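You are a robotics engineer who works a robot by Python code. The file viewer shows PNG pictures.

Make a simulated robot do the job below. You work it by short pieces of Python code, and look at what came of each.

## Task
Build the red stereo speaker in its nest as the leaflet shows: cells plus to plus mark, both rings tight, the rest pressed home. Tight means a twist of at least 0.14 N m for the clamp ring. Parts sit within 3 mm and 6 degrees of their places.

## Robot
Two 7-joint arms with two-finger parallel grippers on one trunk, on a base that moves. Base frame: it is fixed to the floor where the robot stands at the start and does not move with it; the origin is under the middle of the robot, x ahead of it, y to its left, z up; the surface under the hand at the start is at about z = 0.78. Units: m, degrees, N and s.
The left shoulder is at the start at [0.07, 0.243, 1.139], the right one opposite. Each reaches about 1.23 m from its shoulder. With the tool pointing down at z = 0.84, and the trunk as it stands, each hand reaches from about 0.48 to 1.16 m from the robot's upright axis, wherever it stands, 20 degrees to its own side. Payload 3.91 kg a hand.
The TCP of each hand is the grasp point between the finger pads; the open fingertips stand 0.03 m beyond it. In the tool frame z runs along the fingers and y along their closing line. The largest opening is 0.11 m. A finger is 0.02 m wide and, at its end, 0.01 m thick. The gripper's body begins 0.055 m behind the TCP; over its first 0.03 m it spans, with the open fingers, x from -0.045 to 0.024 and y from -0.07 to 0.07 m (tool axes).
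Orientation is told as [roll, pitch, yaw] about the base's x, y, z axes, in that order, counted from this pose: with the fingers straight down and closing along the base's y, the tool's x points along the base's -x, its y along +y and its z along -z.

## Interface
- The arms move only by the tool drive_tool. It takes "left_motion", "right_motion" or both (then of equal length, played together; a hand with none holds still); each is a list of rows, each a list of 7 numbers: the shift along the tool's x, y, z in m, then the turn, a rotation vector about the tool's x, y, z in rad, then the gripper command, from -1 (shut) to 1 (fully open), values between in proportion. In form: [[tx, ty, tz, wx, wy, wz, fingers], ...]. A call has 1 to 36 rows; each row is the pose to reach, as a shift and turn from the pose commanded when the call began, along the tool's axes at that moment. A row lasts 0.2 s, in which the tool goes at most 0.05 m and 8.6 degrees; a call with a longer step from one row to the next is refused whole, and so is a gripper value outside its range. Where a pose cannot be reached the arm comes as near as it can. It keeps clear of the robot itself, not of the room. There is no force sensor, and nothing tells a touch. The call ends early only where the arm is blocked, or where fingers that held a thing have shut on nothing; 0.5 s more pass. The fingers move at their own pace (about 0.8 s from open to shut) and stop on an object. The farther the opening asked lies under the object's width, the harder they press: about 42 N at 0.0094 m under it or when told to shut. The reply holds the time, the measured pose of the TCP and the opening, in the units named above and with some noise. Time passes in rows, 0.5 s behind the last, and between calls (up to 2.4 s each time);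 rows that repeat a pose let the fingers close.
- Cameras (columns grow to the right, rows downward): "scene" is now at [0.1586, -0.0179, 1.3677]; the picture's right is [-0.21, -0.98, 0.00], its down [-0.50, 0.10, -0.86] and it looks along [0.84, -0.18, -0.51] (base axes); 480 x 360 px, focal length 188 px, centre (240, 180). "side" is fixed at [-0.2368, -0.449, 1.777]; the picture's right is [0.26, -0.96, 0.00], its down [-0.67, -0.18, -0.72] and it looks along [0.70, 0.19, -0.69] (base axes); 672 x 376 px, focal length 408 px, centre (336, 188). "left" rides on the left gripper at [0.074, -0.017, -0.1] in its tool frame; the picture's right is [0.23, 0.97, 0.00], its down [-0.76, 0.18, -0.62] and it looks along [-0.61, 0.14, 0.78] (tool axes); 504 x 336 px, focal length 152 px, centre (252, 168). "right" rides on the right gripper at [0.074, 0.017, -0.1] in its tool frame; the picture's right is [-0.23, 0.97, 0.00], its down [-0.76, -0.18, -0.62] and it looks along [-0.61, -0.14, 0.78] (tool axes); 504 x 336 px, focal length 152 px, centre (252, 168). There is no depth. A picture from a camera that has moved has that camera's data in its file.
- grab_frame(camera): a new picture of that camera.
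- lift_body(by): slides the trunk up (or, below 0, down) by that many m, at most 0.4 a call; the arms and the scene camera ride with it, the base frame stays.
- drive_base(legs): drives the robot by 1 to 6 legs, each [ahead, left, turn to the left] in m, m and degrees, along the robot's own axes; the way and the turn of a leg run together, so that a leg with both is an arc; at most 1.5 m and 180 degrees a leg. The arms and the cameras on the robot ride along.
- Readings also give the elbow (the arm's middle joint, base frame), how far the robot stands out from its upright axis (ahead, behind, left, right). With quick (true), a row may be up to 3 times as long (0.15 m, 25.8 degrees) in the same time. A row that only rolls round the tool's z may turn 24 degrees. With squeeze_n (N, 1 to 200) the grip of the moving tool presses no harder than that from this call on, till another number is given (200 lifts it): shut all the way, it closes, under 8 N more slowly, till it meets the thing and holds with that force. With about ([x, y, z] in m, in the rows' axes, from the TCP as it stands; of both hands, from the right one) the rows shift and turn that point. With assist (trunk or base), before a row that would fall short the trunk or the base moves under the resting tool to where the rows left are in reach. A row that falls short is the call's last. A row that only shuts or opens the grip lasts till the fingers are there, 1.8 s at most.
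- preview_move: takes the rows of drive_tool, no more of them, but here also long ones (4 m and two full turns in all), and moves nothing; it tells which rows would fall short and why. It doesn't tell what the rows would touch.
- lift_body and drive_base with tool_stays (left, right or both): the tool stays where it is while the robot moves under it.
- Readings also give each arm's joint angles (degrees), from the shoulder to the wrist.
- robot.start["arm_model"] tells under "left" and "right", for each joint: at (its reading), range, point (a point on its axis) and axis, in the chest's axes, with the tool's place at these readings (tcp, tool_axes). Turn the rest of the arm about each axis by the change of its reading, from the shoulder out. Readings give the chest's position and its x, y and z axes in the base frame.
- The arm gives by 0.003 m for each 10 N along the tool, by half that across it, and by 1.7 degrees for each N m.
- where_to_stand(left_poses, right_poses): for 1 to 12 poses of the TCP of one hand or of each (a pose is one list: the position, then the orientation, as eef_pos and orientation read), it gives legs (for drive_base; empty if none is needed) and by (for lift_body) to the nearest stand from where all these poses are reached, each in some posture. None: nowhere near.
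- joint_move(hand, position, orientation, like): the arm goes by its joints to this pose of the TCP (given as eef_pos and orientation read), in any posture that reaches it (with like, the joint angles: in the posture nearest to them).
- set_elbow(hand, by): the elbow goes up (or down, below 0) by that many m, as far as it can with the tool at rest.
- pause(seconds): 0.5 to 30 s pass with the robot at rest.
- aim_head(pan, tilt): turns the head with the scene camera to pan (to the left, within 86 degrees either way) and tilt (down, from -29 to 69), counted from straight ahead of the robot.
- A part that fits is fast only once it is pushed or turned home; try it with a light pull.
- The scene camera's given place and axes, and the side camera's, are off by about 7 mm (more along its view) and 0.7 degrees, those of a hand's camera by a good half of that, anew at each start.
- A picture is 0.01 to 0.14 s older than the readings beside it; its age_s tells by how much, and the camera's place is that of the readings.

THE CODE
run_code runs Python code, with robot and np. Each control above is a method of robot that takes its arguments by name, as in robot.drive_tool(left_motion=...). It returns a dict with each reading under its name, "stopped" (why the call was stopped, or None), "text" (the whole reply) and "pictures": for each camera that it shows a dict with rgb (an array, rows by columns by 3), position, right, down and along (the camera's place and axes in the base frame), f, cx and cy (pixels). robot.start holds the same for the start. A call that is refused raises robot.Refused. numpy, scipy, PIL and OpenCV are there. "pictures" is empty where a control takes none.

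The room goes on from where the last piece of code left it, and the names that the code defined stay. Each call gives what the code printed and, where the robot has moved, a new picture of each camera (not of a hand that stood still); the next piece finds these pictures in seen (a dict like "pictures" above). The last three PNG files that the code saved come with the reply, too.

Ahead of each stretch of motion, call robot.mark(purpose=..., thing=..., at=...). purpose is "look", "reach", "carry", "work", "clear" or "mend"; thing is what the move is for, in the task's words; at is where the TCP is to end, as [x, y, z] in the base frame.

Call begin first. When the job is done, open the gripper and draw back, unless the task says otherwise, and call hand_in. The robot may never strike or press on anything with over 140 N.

Request:
begin()

```text
The code runs in /workdir/runs/start0.
time_s: 0.0
left_eef_pos: [0.7312, 0.4327, 1.1299]
left_orientation: [0.0, 0.2, 0.0]
left_width: 0.1099
left_joint angles: [80.4, 61.1, -56.3, 103.8, 91.1, -115.3, 41.5]
left_elbow: [0.3603, 0.7024, 1.1127]
right_eef_pos: [0.7678, -0.1349, 1.1148]
right_orientation: [-0.1, 0.1, 0.0]
right_width: 0.1099
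right_joint angles: [91.1, 38.2, -72.5, 101.7, -85.8, 107.4, -115.8]
right_elbow: [0.5169, -0.5493, 1.157]
trunk travel left (down, up): [-0.584, 0.356]
robot x, y, heading: [0.0014, -0.0006, 0.0]
stands out: [0.829, 0.27, 0.798, 0.638]
chest position: [0.0108, 0.0035, 1.1387]
chest axes: [[1.0, 0.0, -0.0098], [0.0, 1.0, -0.0017], [0.0098, 0.0017, 1.0]]
head pan, tilt: [-12.0, 30.4]
at 0 s; pictures: scene, right, left, side
```

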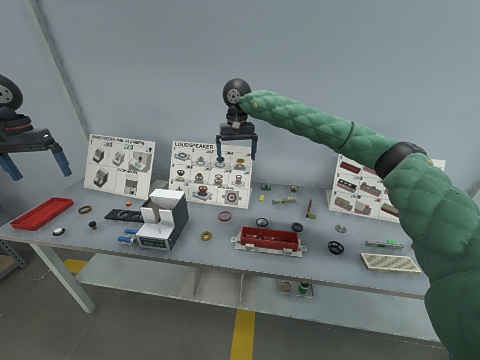

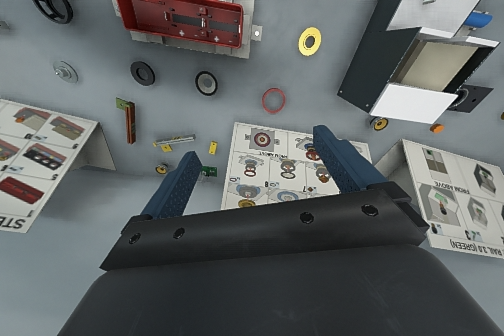

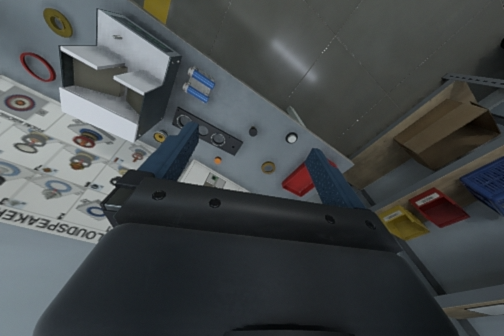

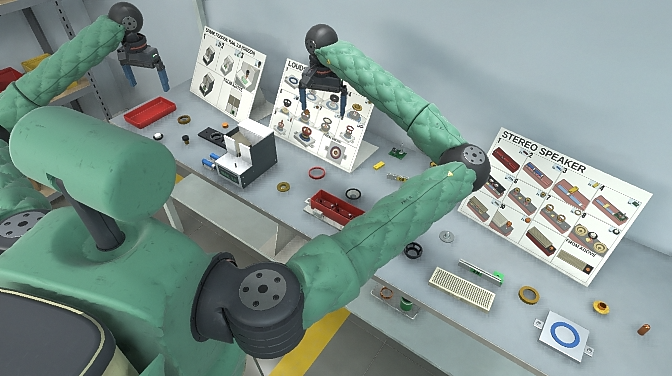

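```python
from PIL import Image
import os, json
print(os.getcwd())
print(robot.start.keys())
P=robot.start['pictures']
for k,v in P.items():
    print(k,{a:(b if a!='rgb' else b.shape) for a,b in v.items()})
print(robot.start['arm_model'])
def crop(p,box,s,name):
    im=Image.fromarray(p['rgb'] if isinstance(p,dict) else p).crop(box)
    im=im.resize((int(im.width*s),int(im.height*s)),Image.BICUBIC); im.save(name)
crop(P['side'],(440,110,672,300),6,'a.png')
crop(P['side'],(280,130,672,376),4,'b.png')
crop(P['scene'],(160,120,480,300),5,'c.png')
```

```text
/workdir/runs/start0
dict_keys(['stopped', 'text', 'time_s', 'left_eef_pos', 'left_orientation', 'left_width', 'left_joint angles', 'left_elbow', 'right_eef_pos', 'right_orientation', 'right_width', 'right_joint angles', 'right_elbow', 'trunk travel left (down, up)', 'robot x, y, heading', 'stands out', 'chest position', 'chest axes', 'head pan, tilt', 'pictures', 'arm_model'])
scene {'position': array([ 0.1586, -0.0179,  1.3677]), 'right': array([-0.2086, -0.978 ,  0.0037]), 'down': array([-0.5027,  0.1039, -0.8582]), 'along': array([ 0.8389, -0.1809, -0.5134]), 'f': 187.8, 'cx': 240.0, 'cy': 180.0, 'age_s': 0.045, 'rgb': (360, 480, 3)}
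right {'position': array([ 0.6948, -0.1185,  1.2159]), 'right': array([ 0.2262,  0.9741, -0.0022]), 'down': array([ 0.762 , -0.1755,  0.6232]), 'along': array([ 0.6066, -0.1426, -0.7821]), 'f': 152.1, 'cx': 252.0, 'cy': 168.0, 'age_s': 0.038, 'rgb': (336, 504, 3)}
left {'position': array([0.6574, 0.4147, 1.2301]), 'right': array([-2.266e-01,  9.740e-01, -6.000e-04]), 'down': array([0.7617, 0.1775, 0.6232]), 'along': array([ 0.6071,  0.1408, -0.782 ]), 'f': 152.1, 'cx': 252.0, 'cy': 168.0, 'age_s': 0.051, 'rgb': (336, 504, 3)}
side {'position': array([-0.2368, -0.449 ,  1.777 ]), 'right': array([ 0.2645, -0.9644,  0.    ]), 'down': array([-0.667 , -0.1829, -0.7223]), 'along': array([ 0.6966,  0.191 , -0.6916]), 'f': 407.7, 'cx': 336.0, 'cy': 188.0, 'age_s': 0.095, 'rgb': (376, 672, 3)}
{'left': {'at': [80.4, 61.11, -56.3, 103.82, 91.07, -115.31, 41.51], 'range': [[-66.0, 170.0], [-23.0, 147.0], [-147.0, 147.0], [2.0, 144.0], [-164.0, 164.0], [-115.0, 115.0], [-172.0, 172.0]], 'point': [[0.0589, 0.1539, 0.0016], [0.0588, 0.2405, 0.0018], [0.1362, 0.3826, -0.0103], [0.3468, 0.6992, -0.0224], [0.478, 0.6313, 0.0487], [0.7052, 0.4276, 0.1975], [0.7062, 0.4277, 0.1425]], 'axis': [[0.0, -1.0, -0.0017], [0.1571, -0.0017, 0.9876], [-0.4771, -0.8757, 0.0744], [0.3491, -0.2665, -0.8984], [-0.6693, 0.6001, -0.4381], [-0.6623, -0.7491, -0.0143], [-0.0182, -0.003, 0.9998]], 'slides': [False, False, False, False, False, False, False], 'tcp': [0.7087, 0.4281, 0.0075], 'tool_axes': [[-0.9998, -0.0004, -0.0182], [-0.0004, 1.0, 0.003], [0.0182, 0.003, -0.9998]]}, 'right': {'at': [91.12, 38.2, -72.51, 101.68, -85.77, 107.36, -115.8], 'range': [[-66.0, 170.0], [-23.0, 147.0], [-147.0, 147.0], [2.0, 144.0], [-164.0, 164.0], [-115.0, 115.0], [-172.0, 172.0]], 'point': [[0.0589, -0.1579, 0.0011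], [0.0589, -0.2445, 0.0009], [0.1863, -0.3448, 0.0045], [0.5052, -0.5511, 0.0246], [0.6036, -0.4308, 0.077], [0.7427, -0.1393, 0.1816], [0.7437, -0.1392, 0.1266]], 'axis': [[0.0, -1.0, -0.0017], [0.0293, 0.0017, -0.9996], [0.7856, -0.6184, 0.022], [-0.2137, -0.2378, 0.9475], [0.4097, 0.8587, 0.308], [-0.9002, 0.4352, -0.0159], [0.0187, 0.0021, -0.9998]], 'slides': [False, False, False, False, False, False, False], 'tcp': [0.7462, -0.1389, -0.0084], 'tool_axes': [[-0.9998, 0.0, -0.0187], [-0.0001, 1.0, 0.0021], [0.0187, 0.0021, -0.9998]]}}
at 0 s; pictures: a.png, b.png, c.png
```

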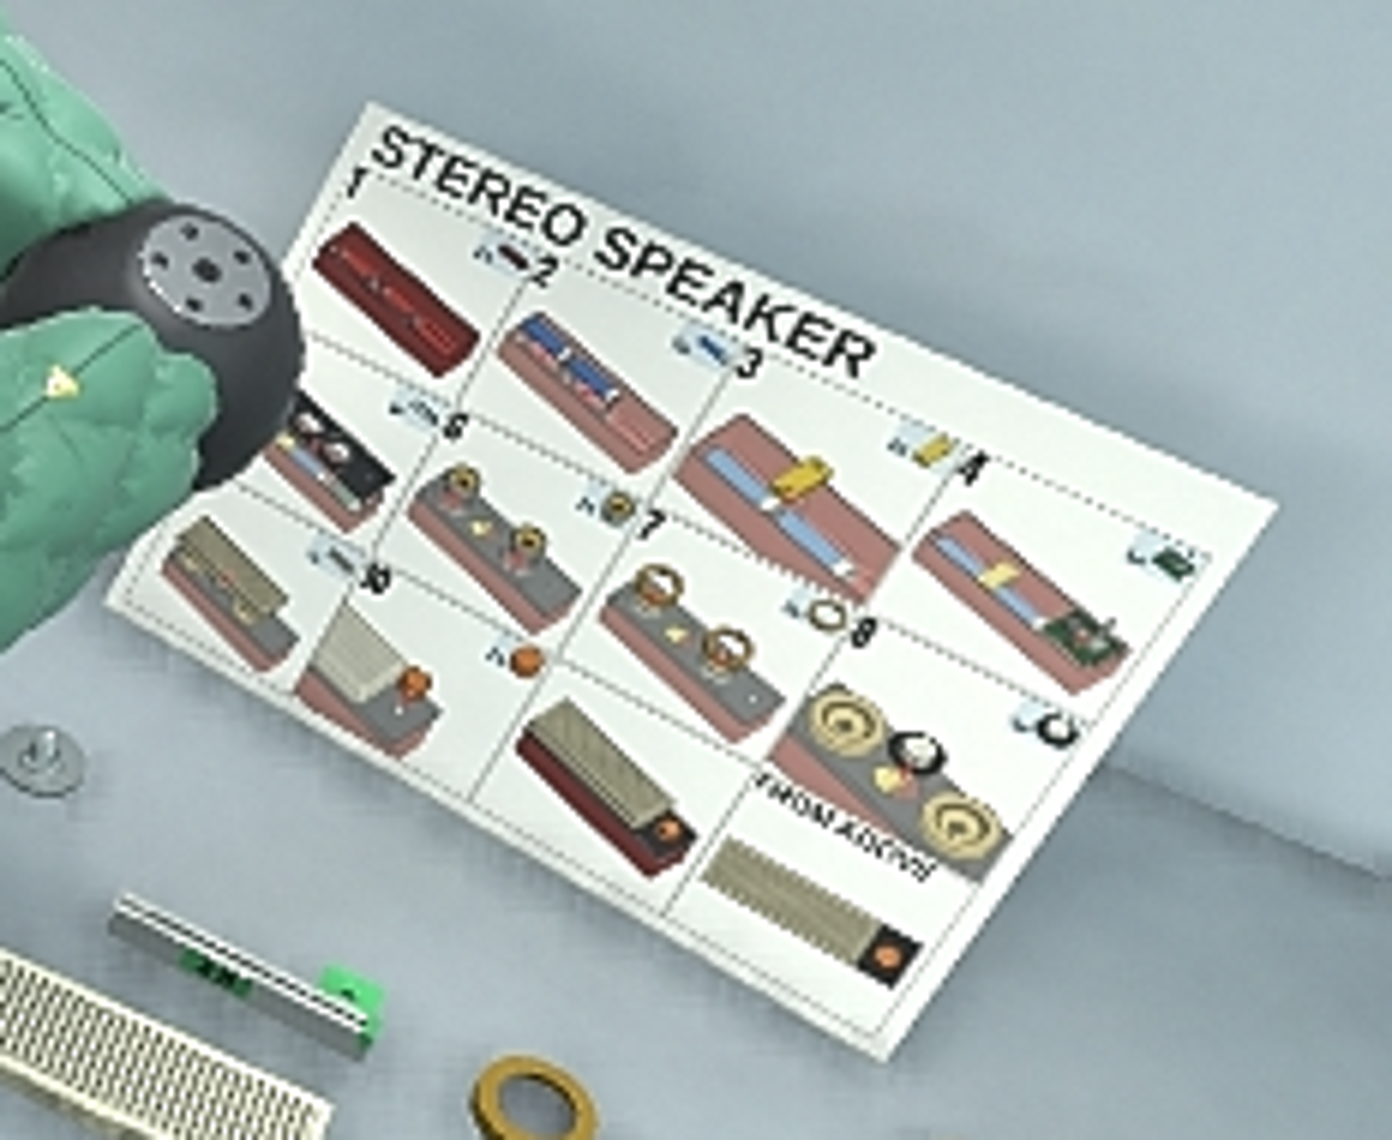

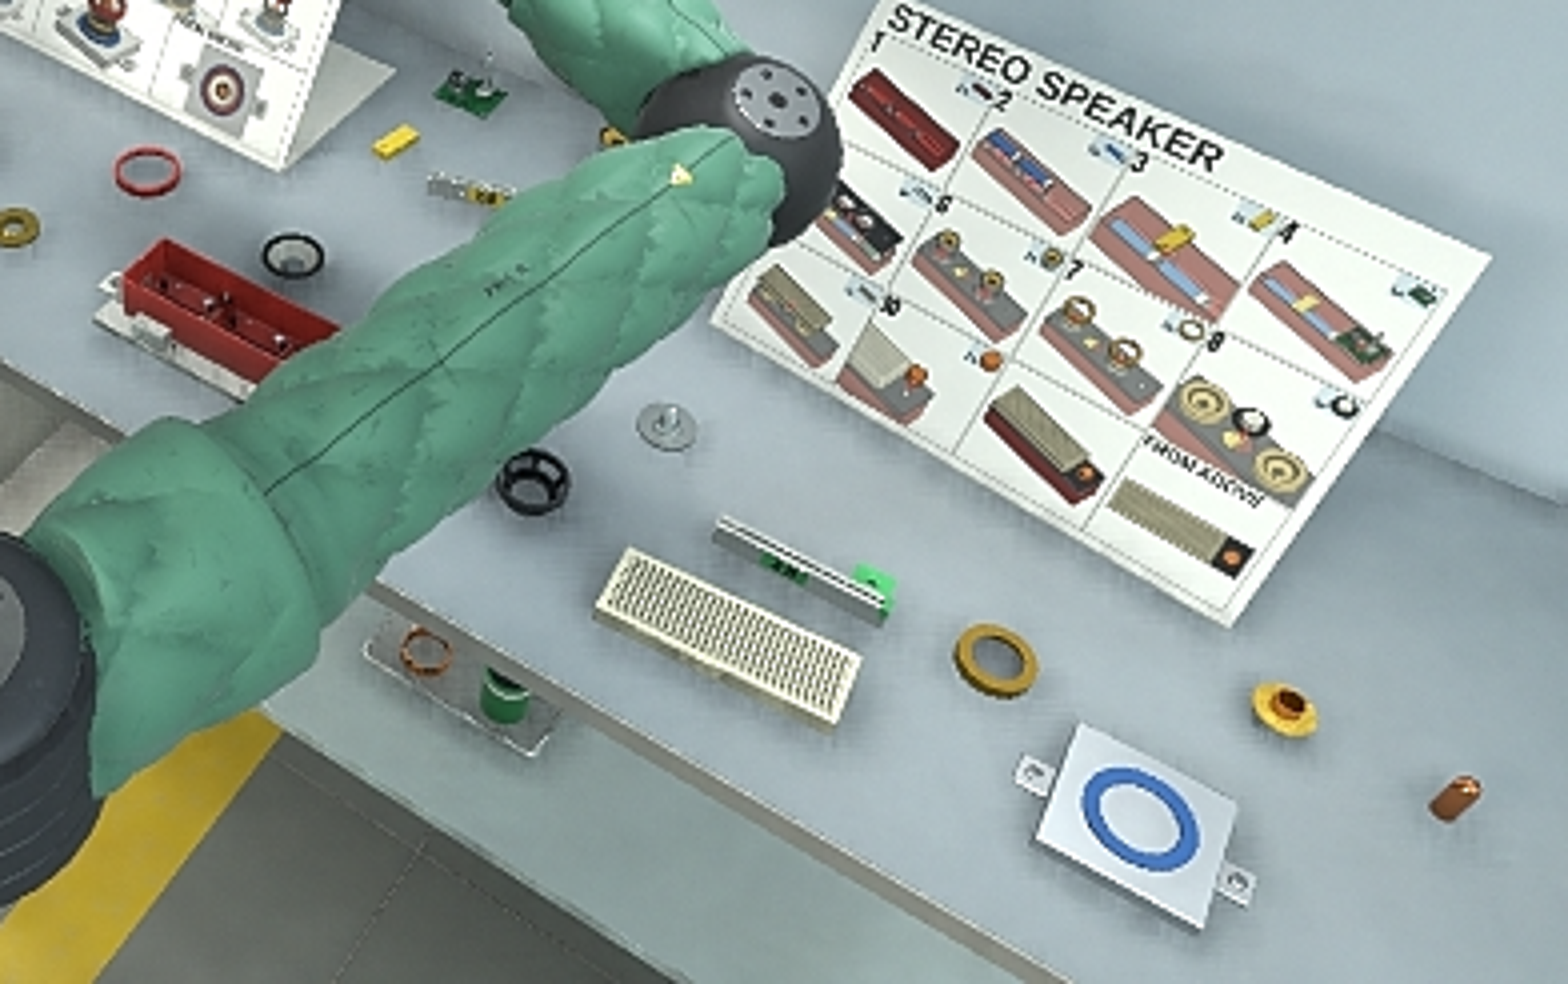

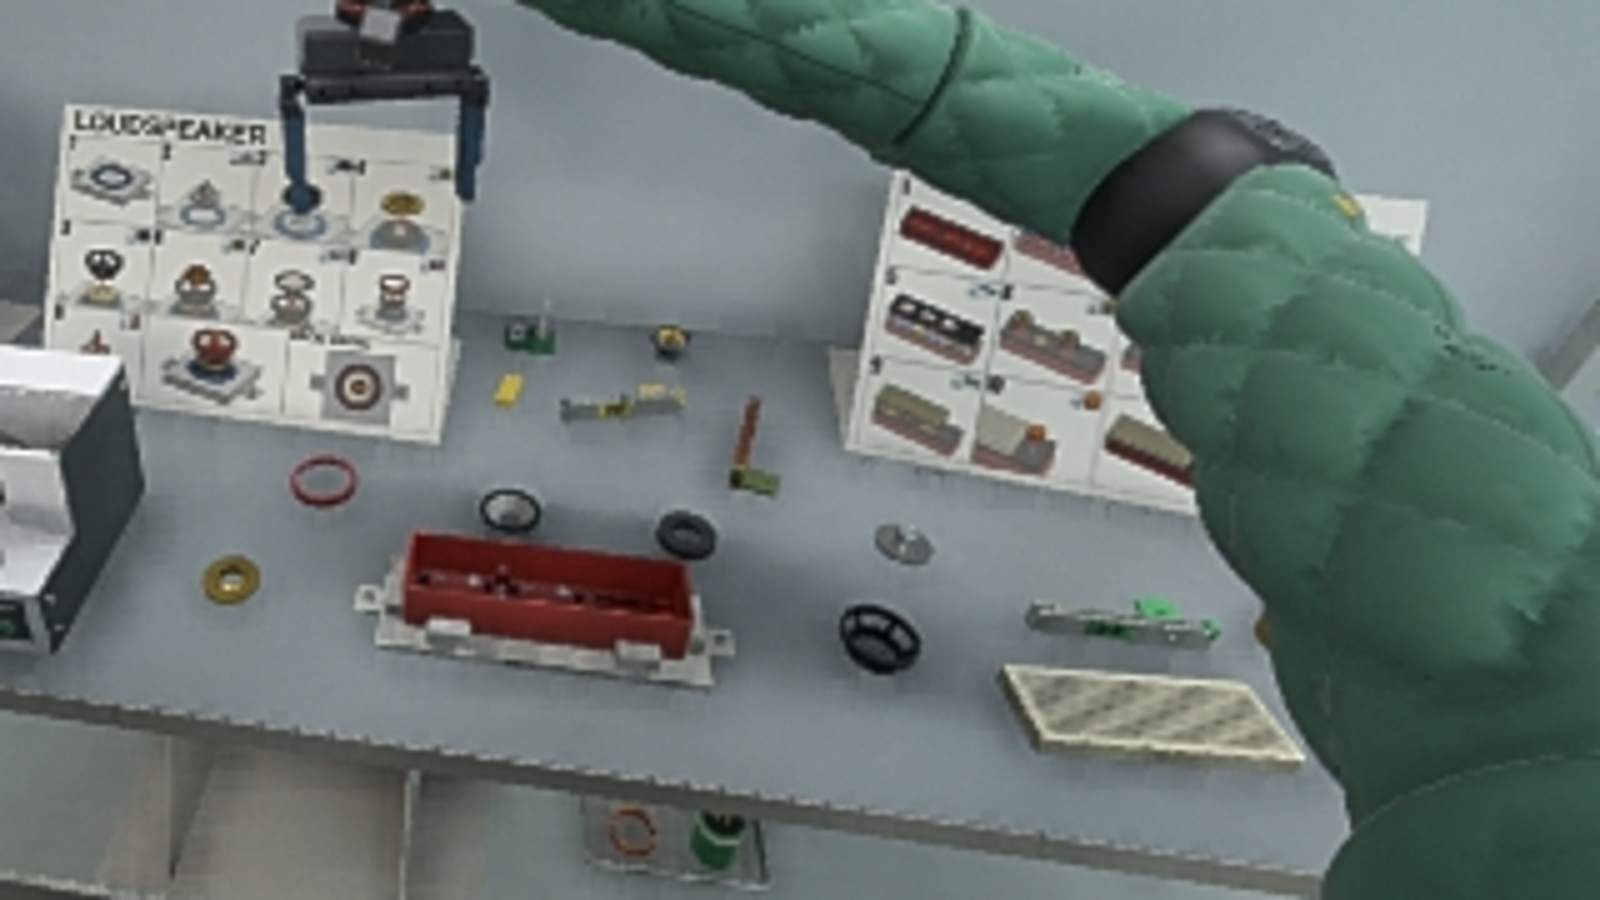

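```python
import cv2
def grab(cam,n=6):
    acc=None
    for i in range(n):
        r=robot.grab_frame(camera=cam)
        p=r['pictures'][cam]
        acc=p['rgb'].astype(float) if acc is None else acc+p['rgb']
    p=dict(p); p['rgb']=np.clip(acc/n+0.5,0,255).astype(np.uint8)
    return p
r=robot.grab_frame(camera='side'); print(r['text'], r.keys())
S={c:grab(c,8) for c in ['side','scene','left','right']}
S0=S
crop(S['side'],(110,70,340,210),7,'a.png')
crop(S['left'],(130,50,350,210),7,'b.png')
crop(S['right'],(0,0,360,200),4.5,'c.png')
```

```text
taken dict_keys(['stopped', 'text', 'taken', 'pictures'])
at 0 s; pictures: a.png, b.png, c.png
```

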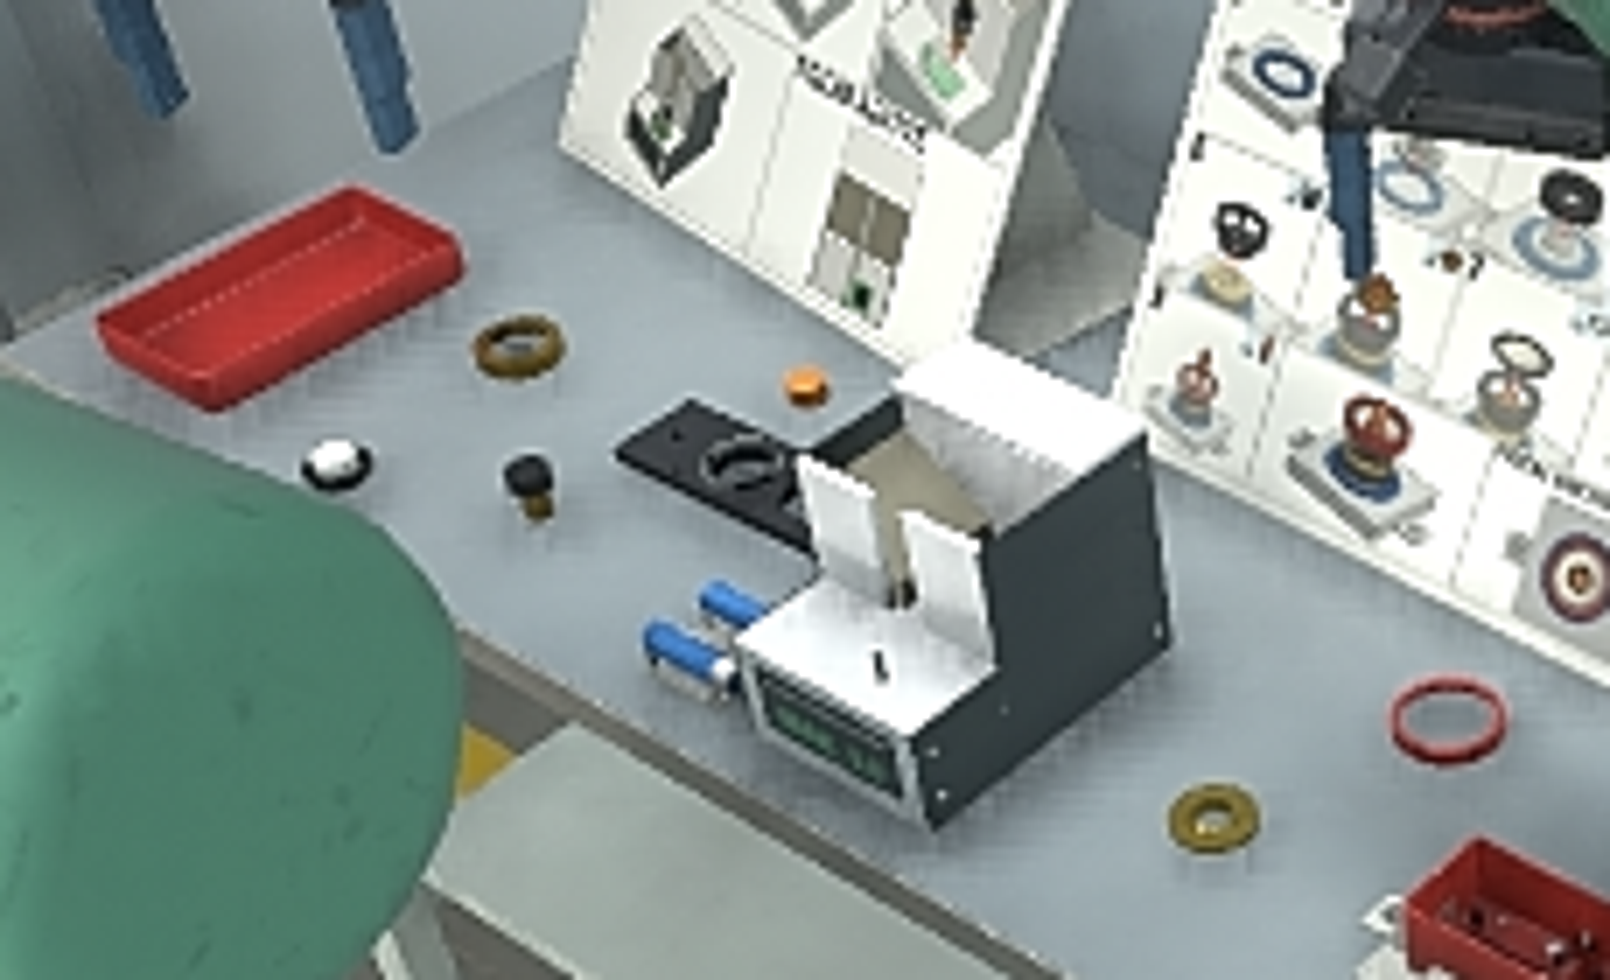

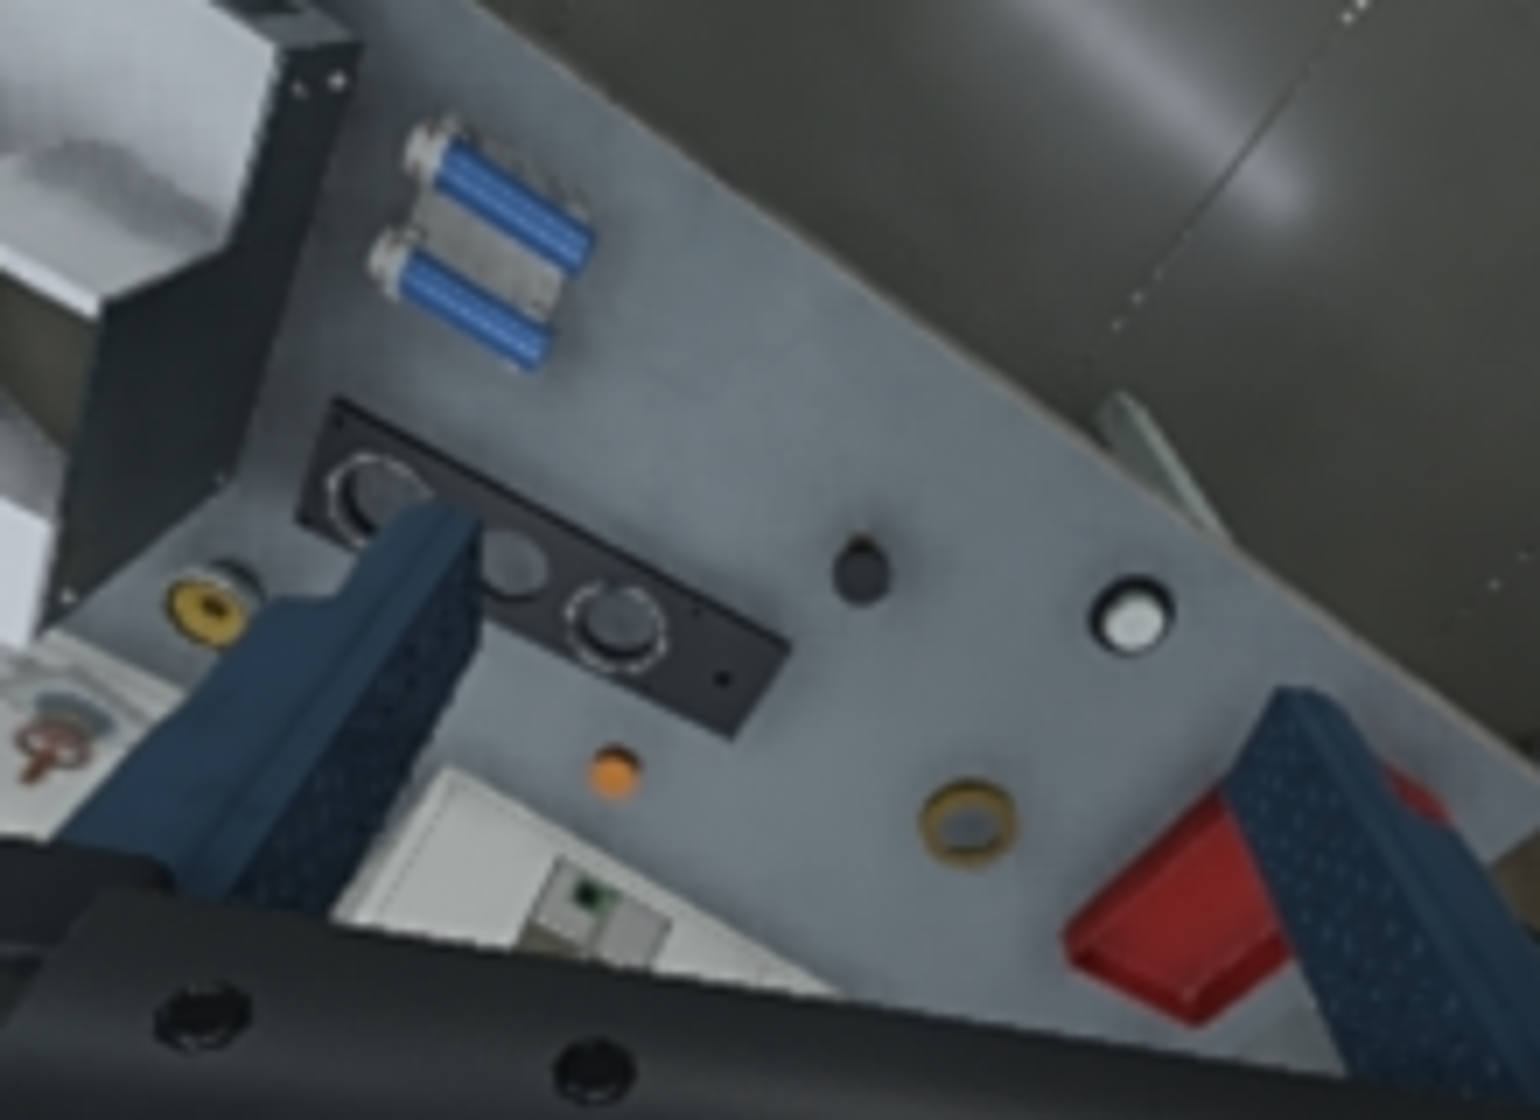

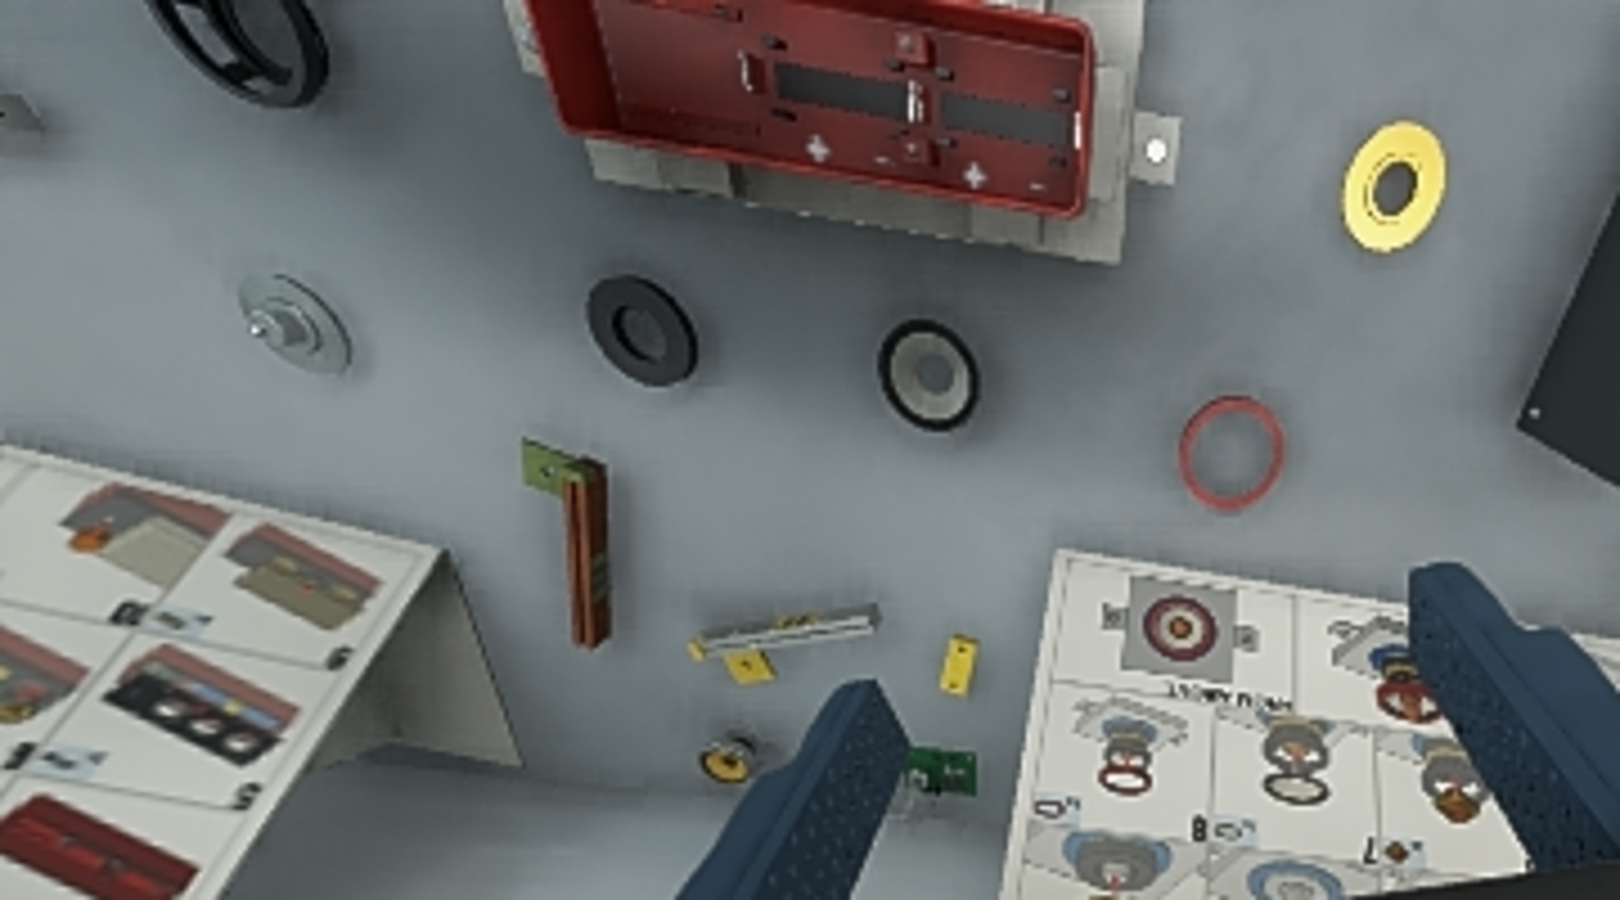

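```python
def ray(p,u,v):
    d=p['along']+p['right']*(u-p['cx'])/p['f']+p['down']*(v-p['cy'])/p['f']
    return d/np.linalg.norm(d)
def hit(p,u,v,z):
    d=ray(p,u,v); return p['position']+d*(z-p['position'][2])/d[2]
def proj(p,X):
    X=np.asarray(X,float)-p['position']
    w=X@p['along']
    return np.stack([p['cx']+p['f']*(X@p['right'])/w,p['cy']+p['f']*(X@p['down'])/w],-1)
def tri(obs):
    A=np.zeros((3,3));b=np.zeros(3)
    for p,u,v in obs:
        d=ray(p,u,v);M=np.eye(3)-np.outer(d,d);A+=M;b+=M@p['position']
    X=np.linalg.solve(A,b)
    return X,[np.round(proj(p,X)-[u,v],1) for p,u,v in obs]
def ortho(p,x0,x1,y0,y1,z,res,name=None,grid=0.05):
    # picture: up = +x, left = +y ; continuous pixel coords (pixel centre = i+0.5)
    xs=x1-(np.arange(int(round((x1-x0)/res)))+0.5)*res; ys=y1-(np.arange(int(round((y1-y0)/res)))+0.5)*res
    X,Y=np.meshgrid(xs,ys,indexing='ij')
    W=np.stack([X,Y,np.full_like(X,z)],-1)
    uv=proj(p,W).astype(np.float32)-0.5
    im=cv2.remap(p['rgb'],uv[...,0],uv[...,1],cv2.INTER_CUBIC)
    im[((W-p['position'])@p['along'])<=0]=0
    if grid:
        ov=im.copy()
        for g in np.arange(np.ceil(x0/grid-1e-6),np.floor(x1/grid+1e-6)+1)*grid:
            r=int(round((x1-g)/res)); cv2.line(ov,(0,r),(im.shape[1],r),(0,255,255),1)
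        for g in np.arange(np.ceil(y0/grid-1e-6),np.floor(y1/grid+1e-6)+1)*grid:
            c=int(round((y1-g)/res)); cv2.line(ov,(c,0),(c,im.shape[0]),(0,255,255),1)
        im=cv2.addWeighted(im,0.75,ov,0.25,0)
        for g in np.arange(np.ceil(x0/grid-1e-6),np.floor(x1/grid+1e-6)+1)*grid:
            r=int(round((x1-g)/res)); cv2.putText(im,'%.3f'%g,(2,r-2),0,0.4,(255,255,0),1)
        for g in np.arange(np.ceil(y0/grid-1e-6),np.floor(y1/grid+1e-6)+1)*grid:
            c=int(round((y1-g)/res)); cv2.putText(im,'%.3f'%g,(c+2,12),0,0.4,(255,255,0),1)
    if name: Image.fromarray(im).save(name)
    return im
src=np.float32([[440+370/6,110+102/6],[440+1278/6,110+503/6],[440+886/6,110+1060/6],[440+104/6,110+603/6]])-0.5
dst=np.float32([[0,0],[1600,0],[1600,1100],[0,1100]])
H=cv2.getPerspectiveTransform(src,dst)
Image.fromarray(cv2.warpPerspective(S['side']['rgb'],H,(1600,1100),flags=cv2.INTER_LANCZOS4)).save('a.png')
ortho(S['side'],0.3,1.4,-1.3,0.9,0.78,0.00125,'b.png',0.1)
ortho(S['scene'],0.3,1.4,-1.3,0.9,0.78,0.00125,'c.png',0.1);
```

```text
at 0 s; pictures: a.png, b.png, c.png
```

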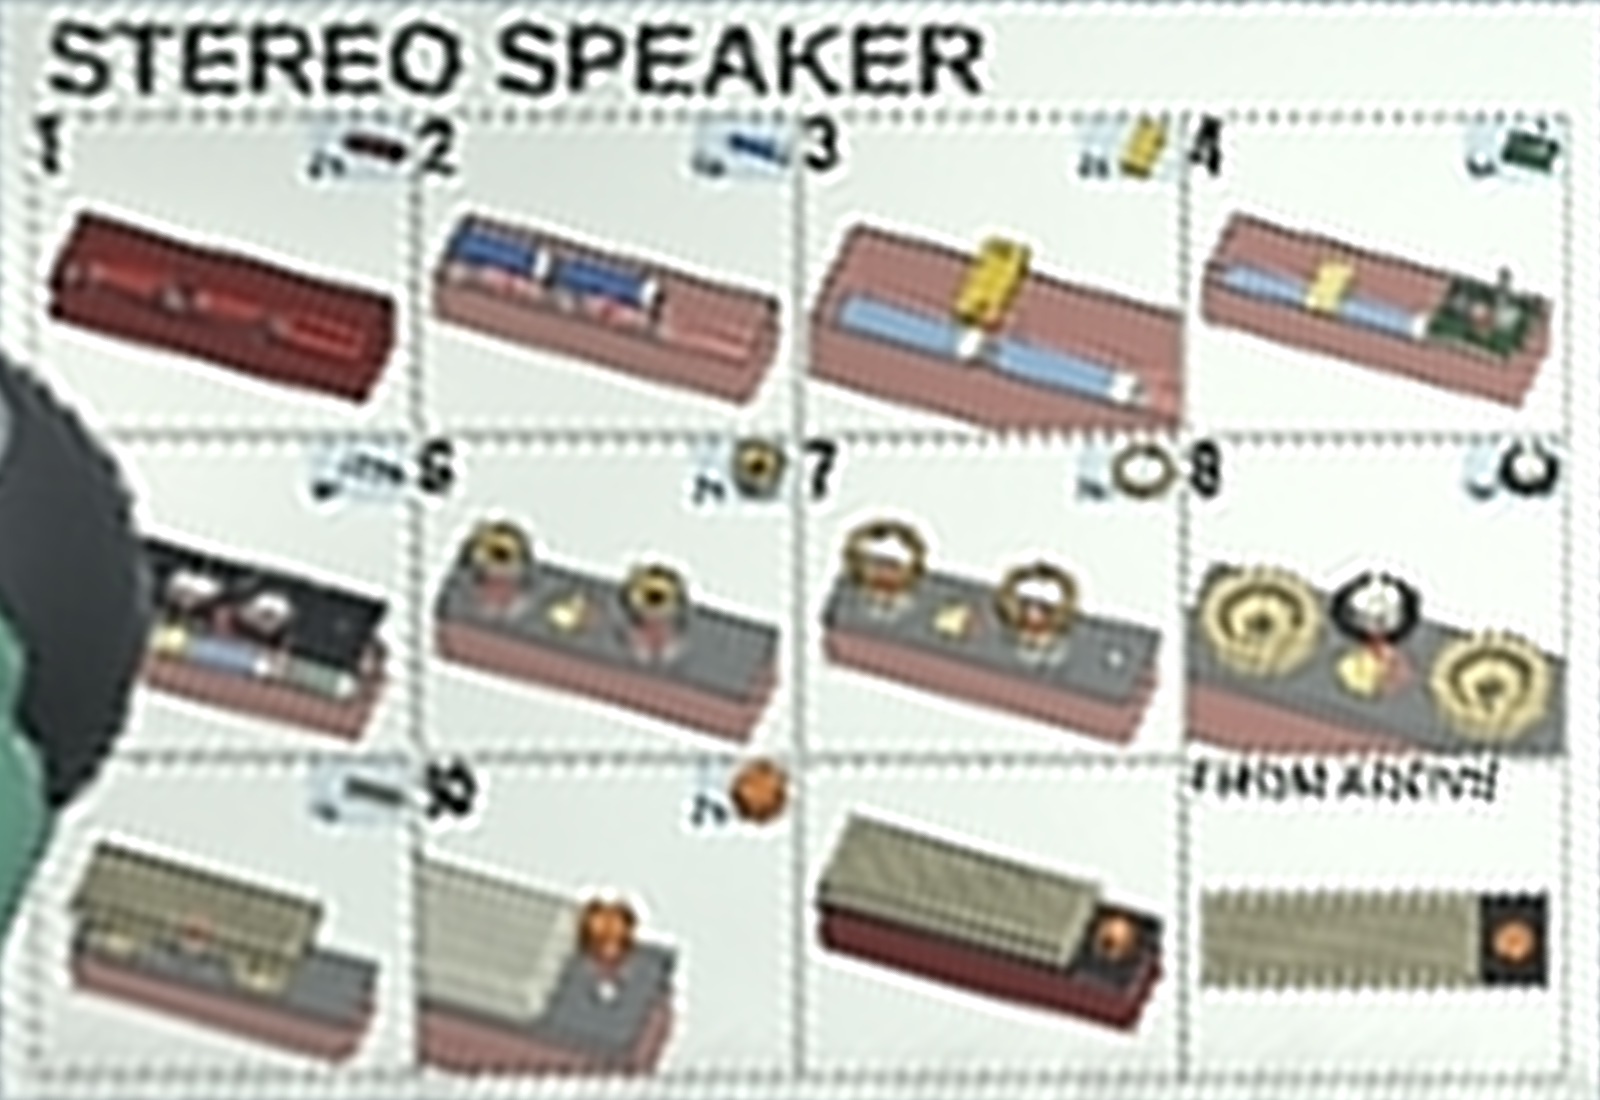

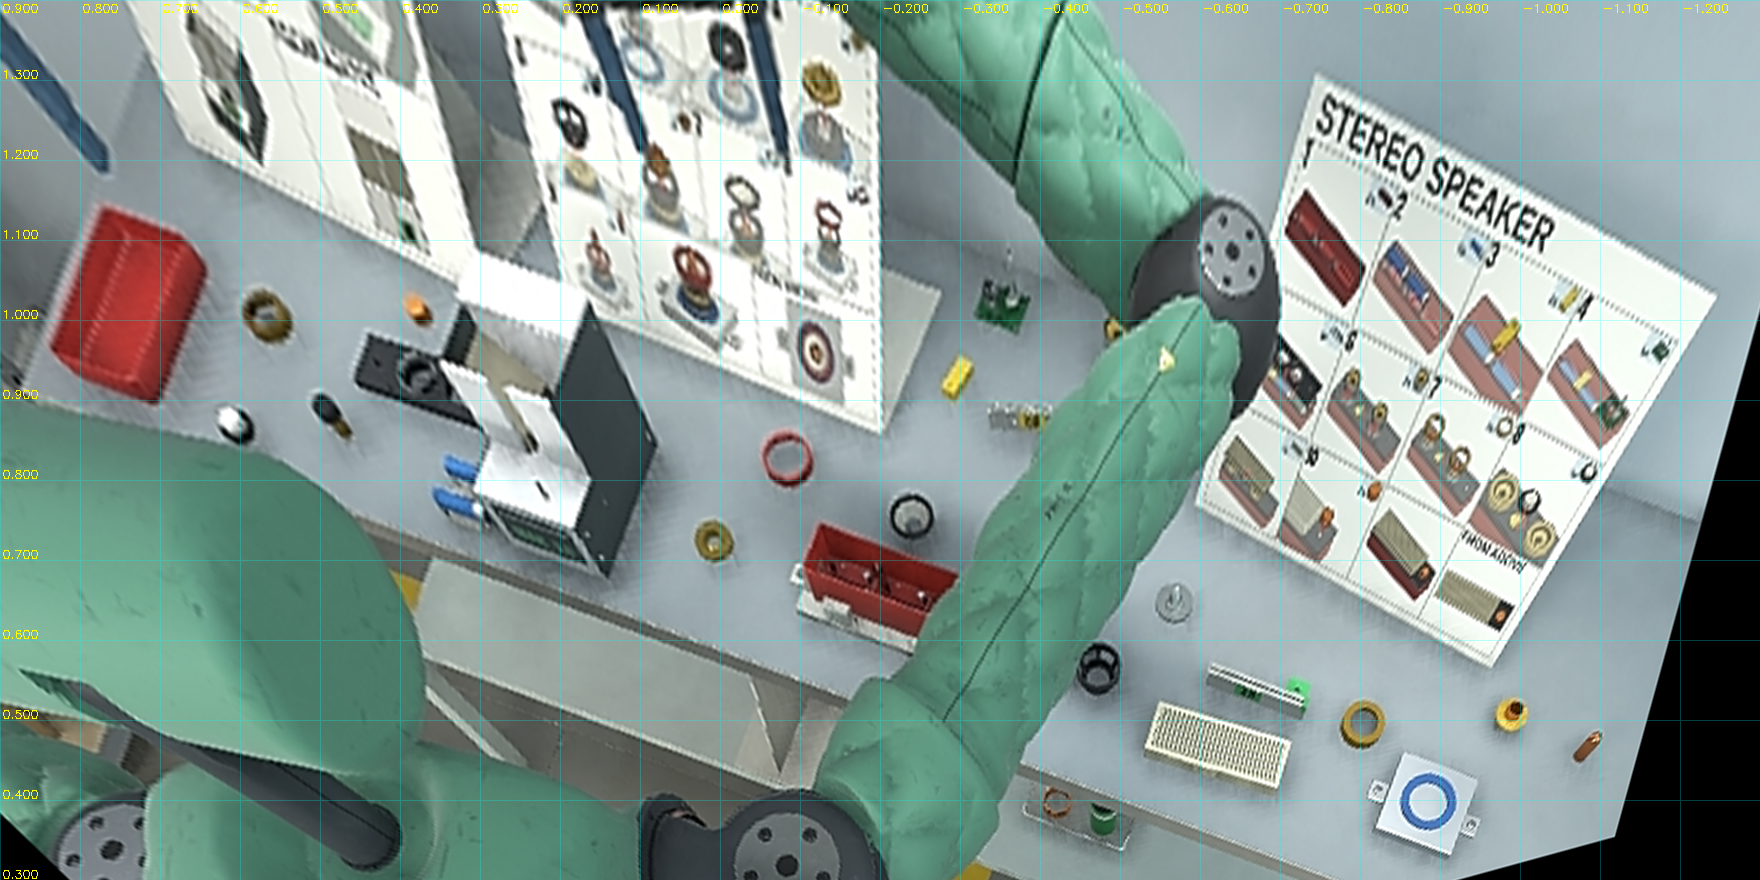

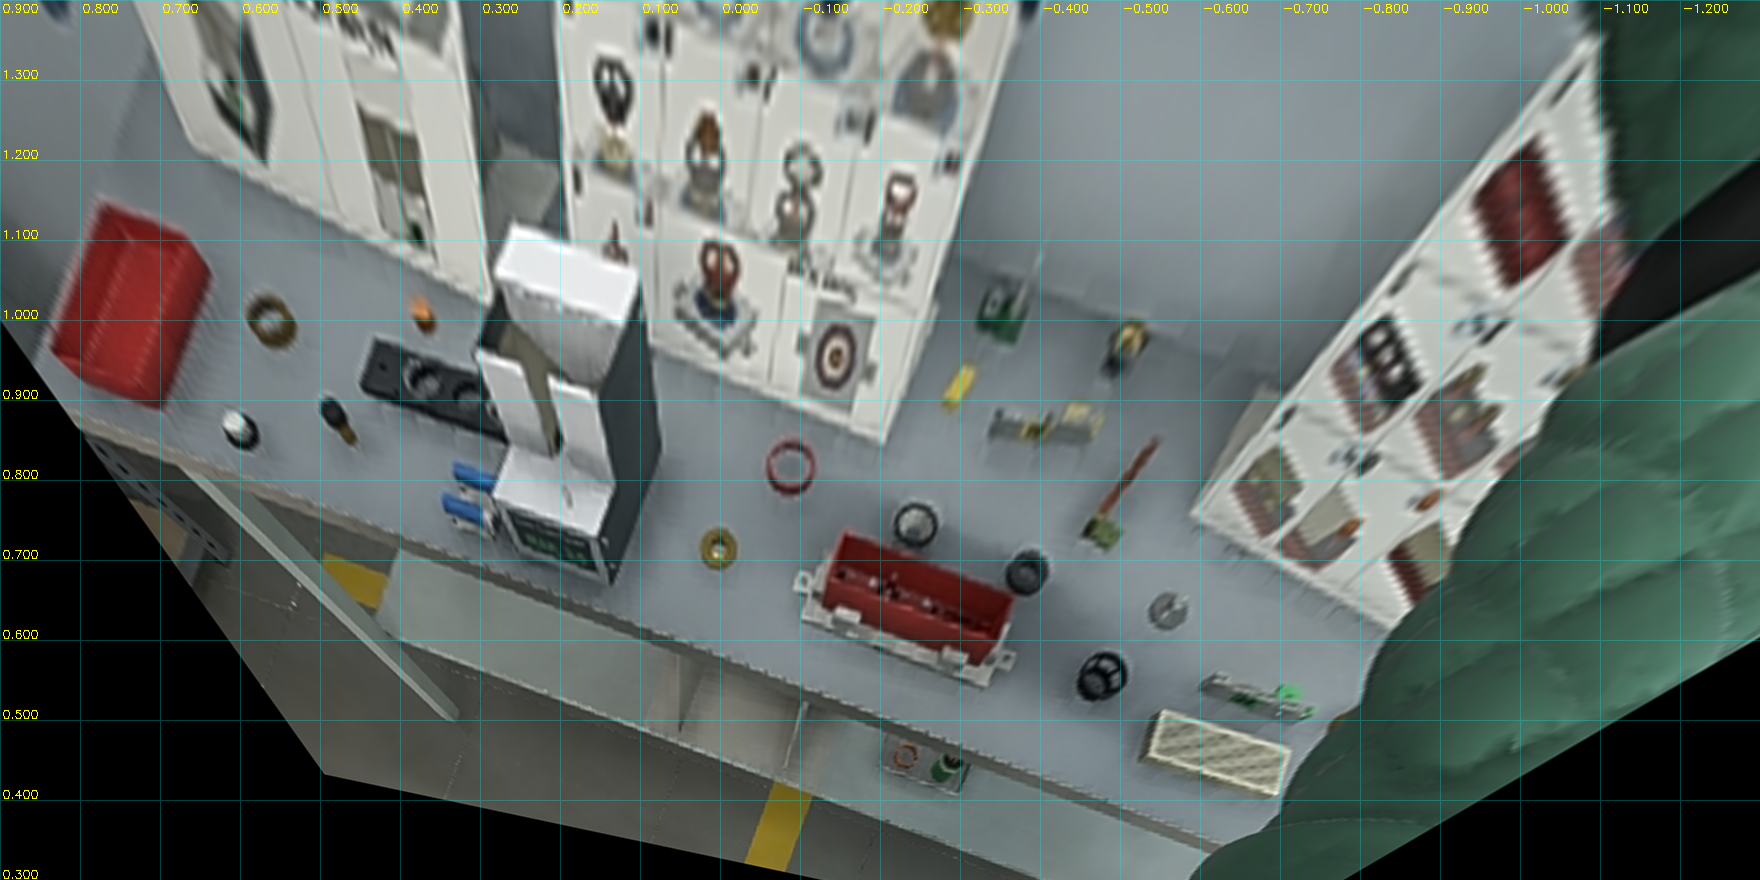

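```python
ortho(S['left'],0.7,1.1,0.1,0.7,0.78,0.0004,'a.png',0.05)
ortho(S['right'],0.5,1.1,-0.6,0.1,0.78,0.0005,'b.png',0.05)
crop(S['right'],(100,0,280,70),9,'c.png')
```

```text
at 0 s; pictures: a.png, b.png, c.png
```

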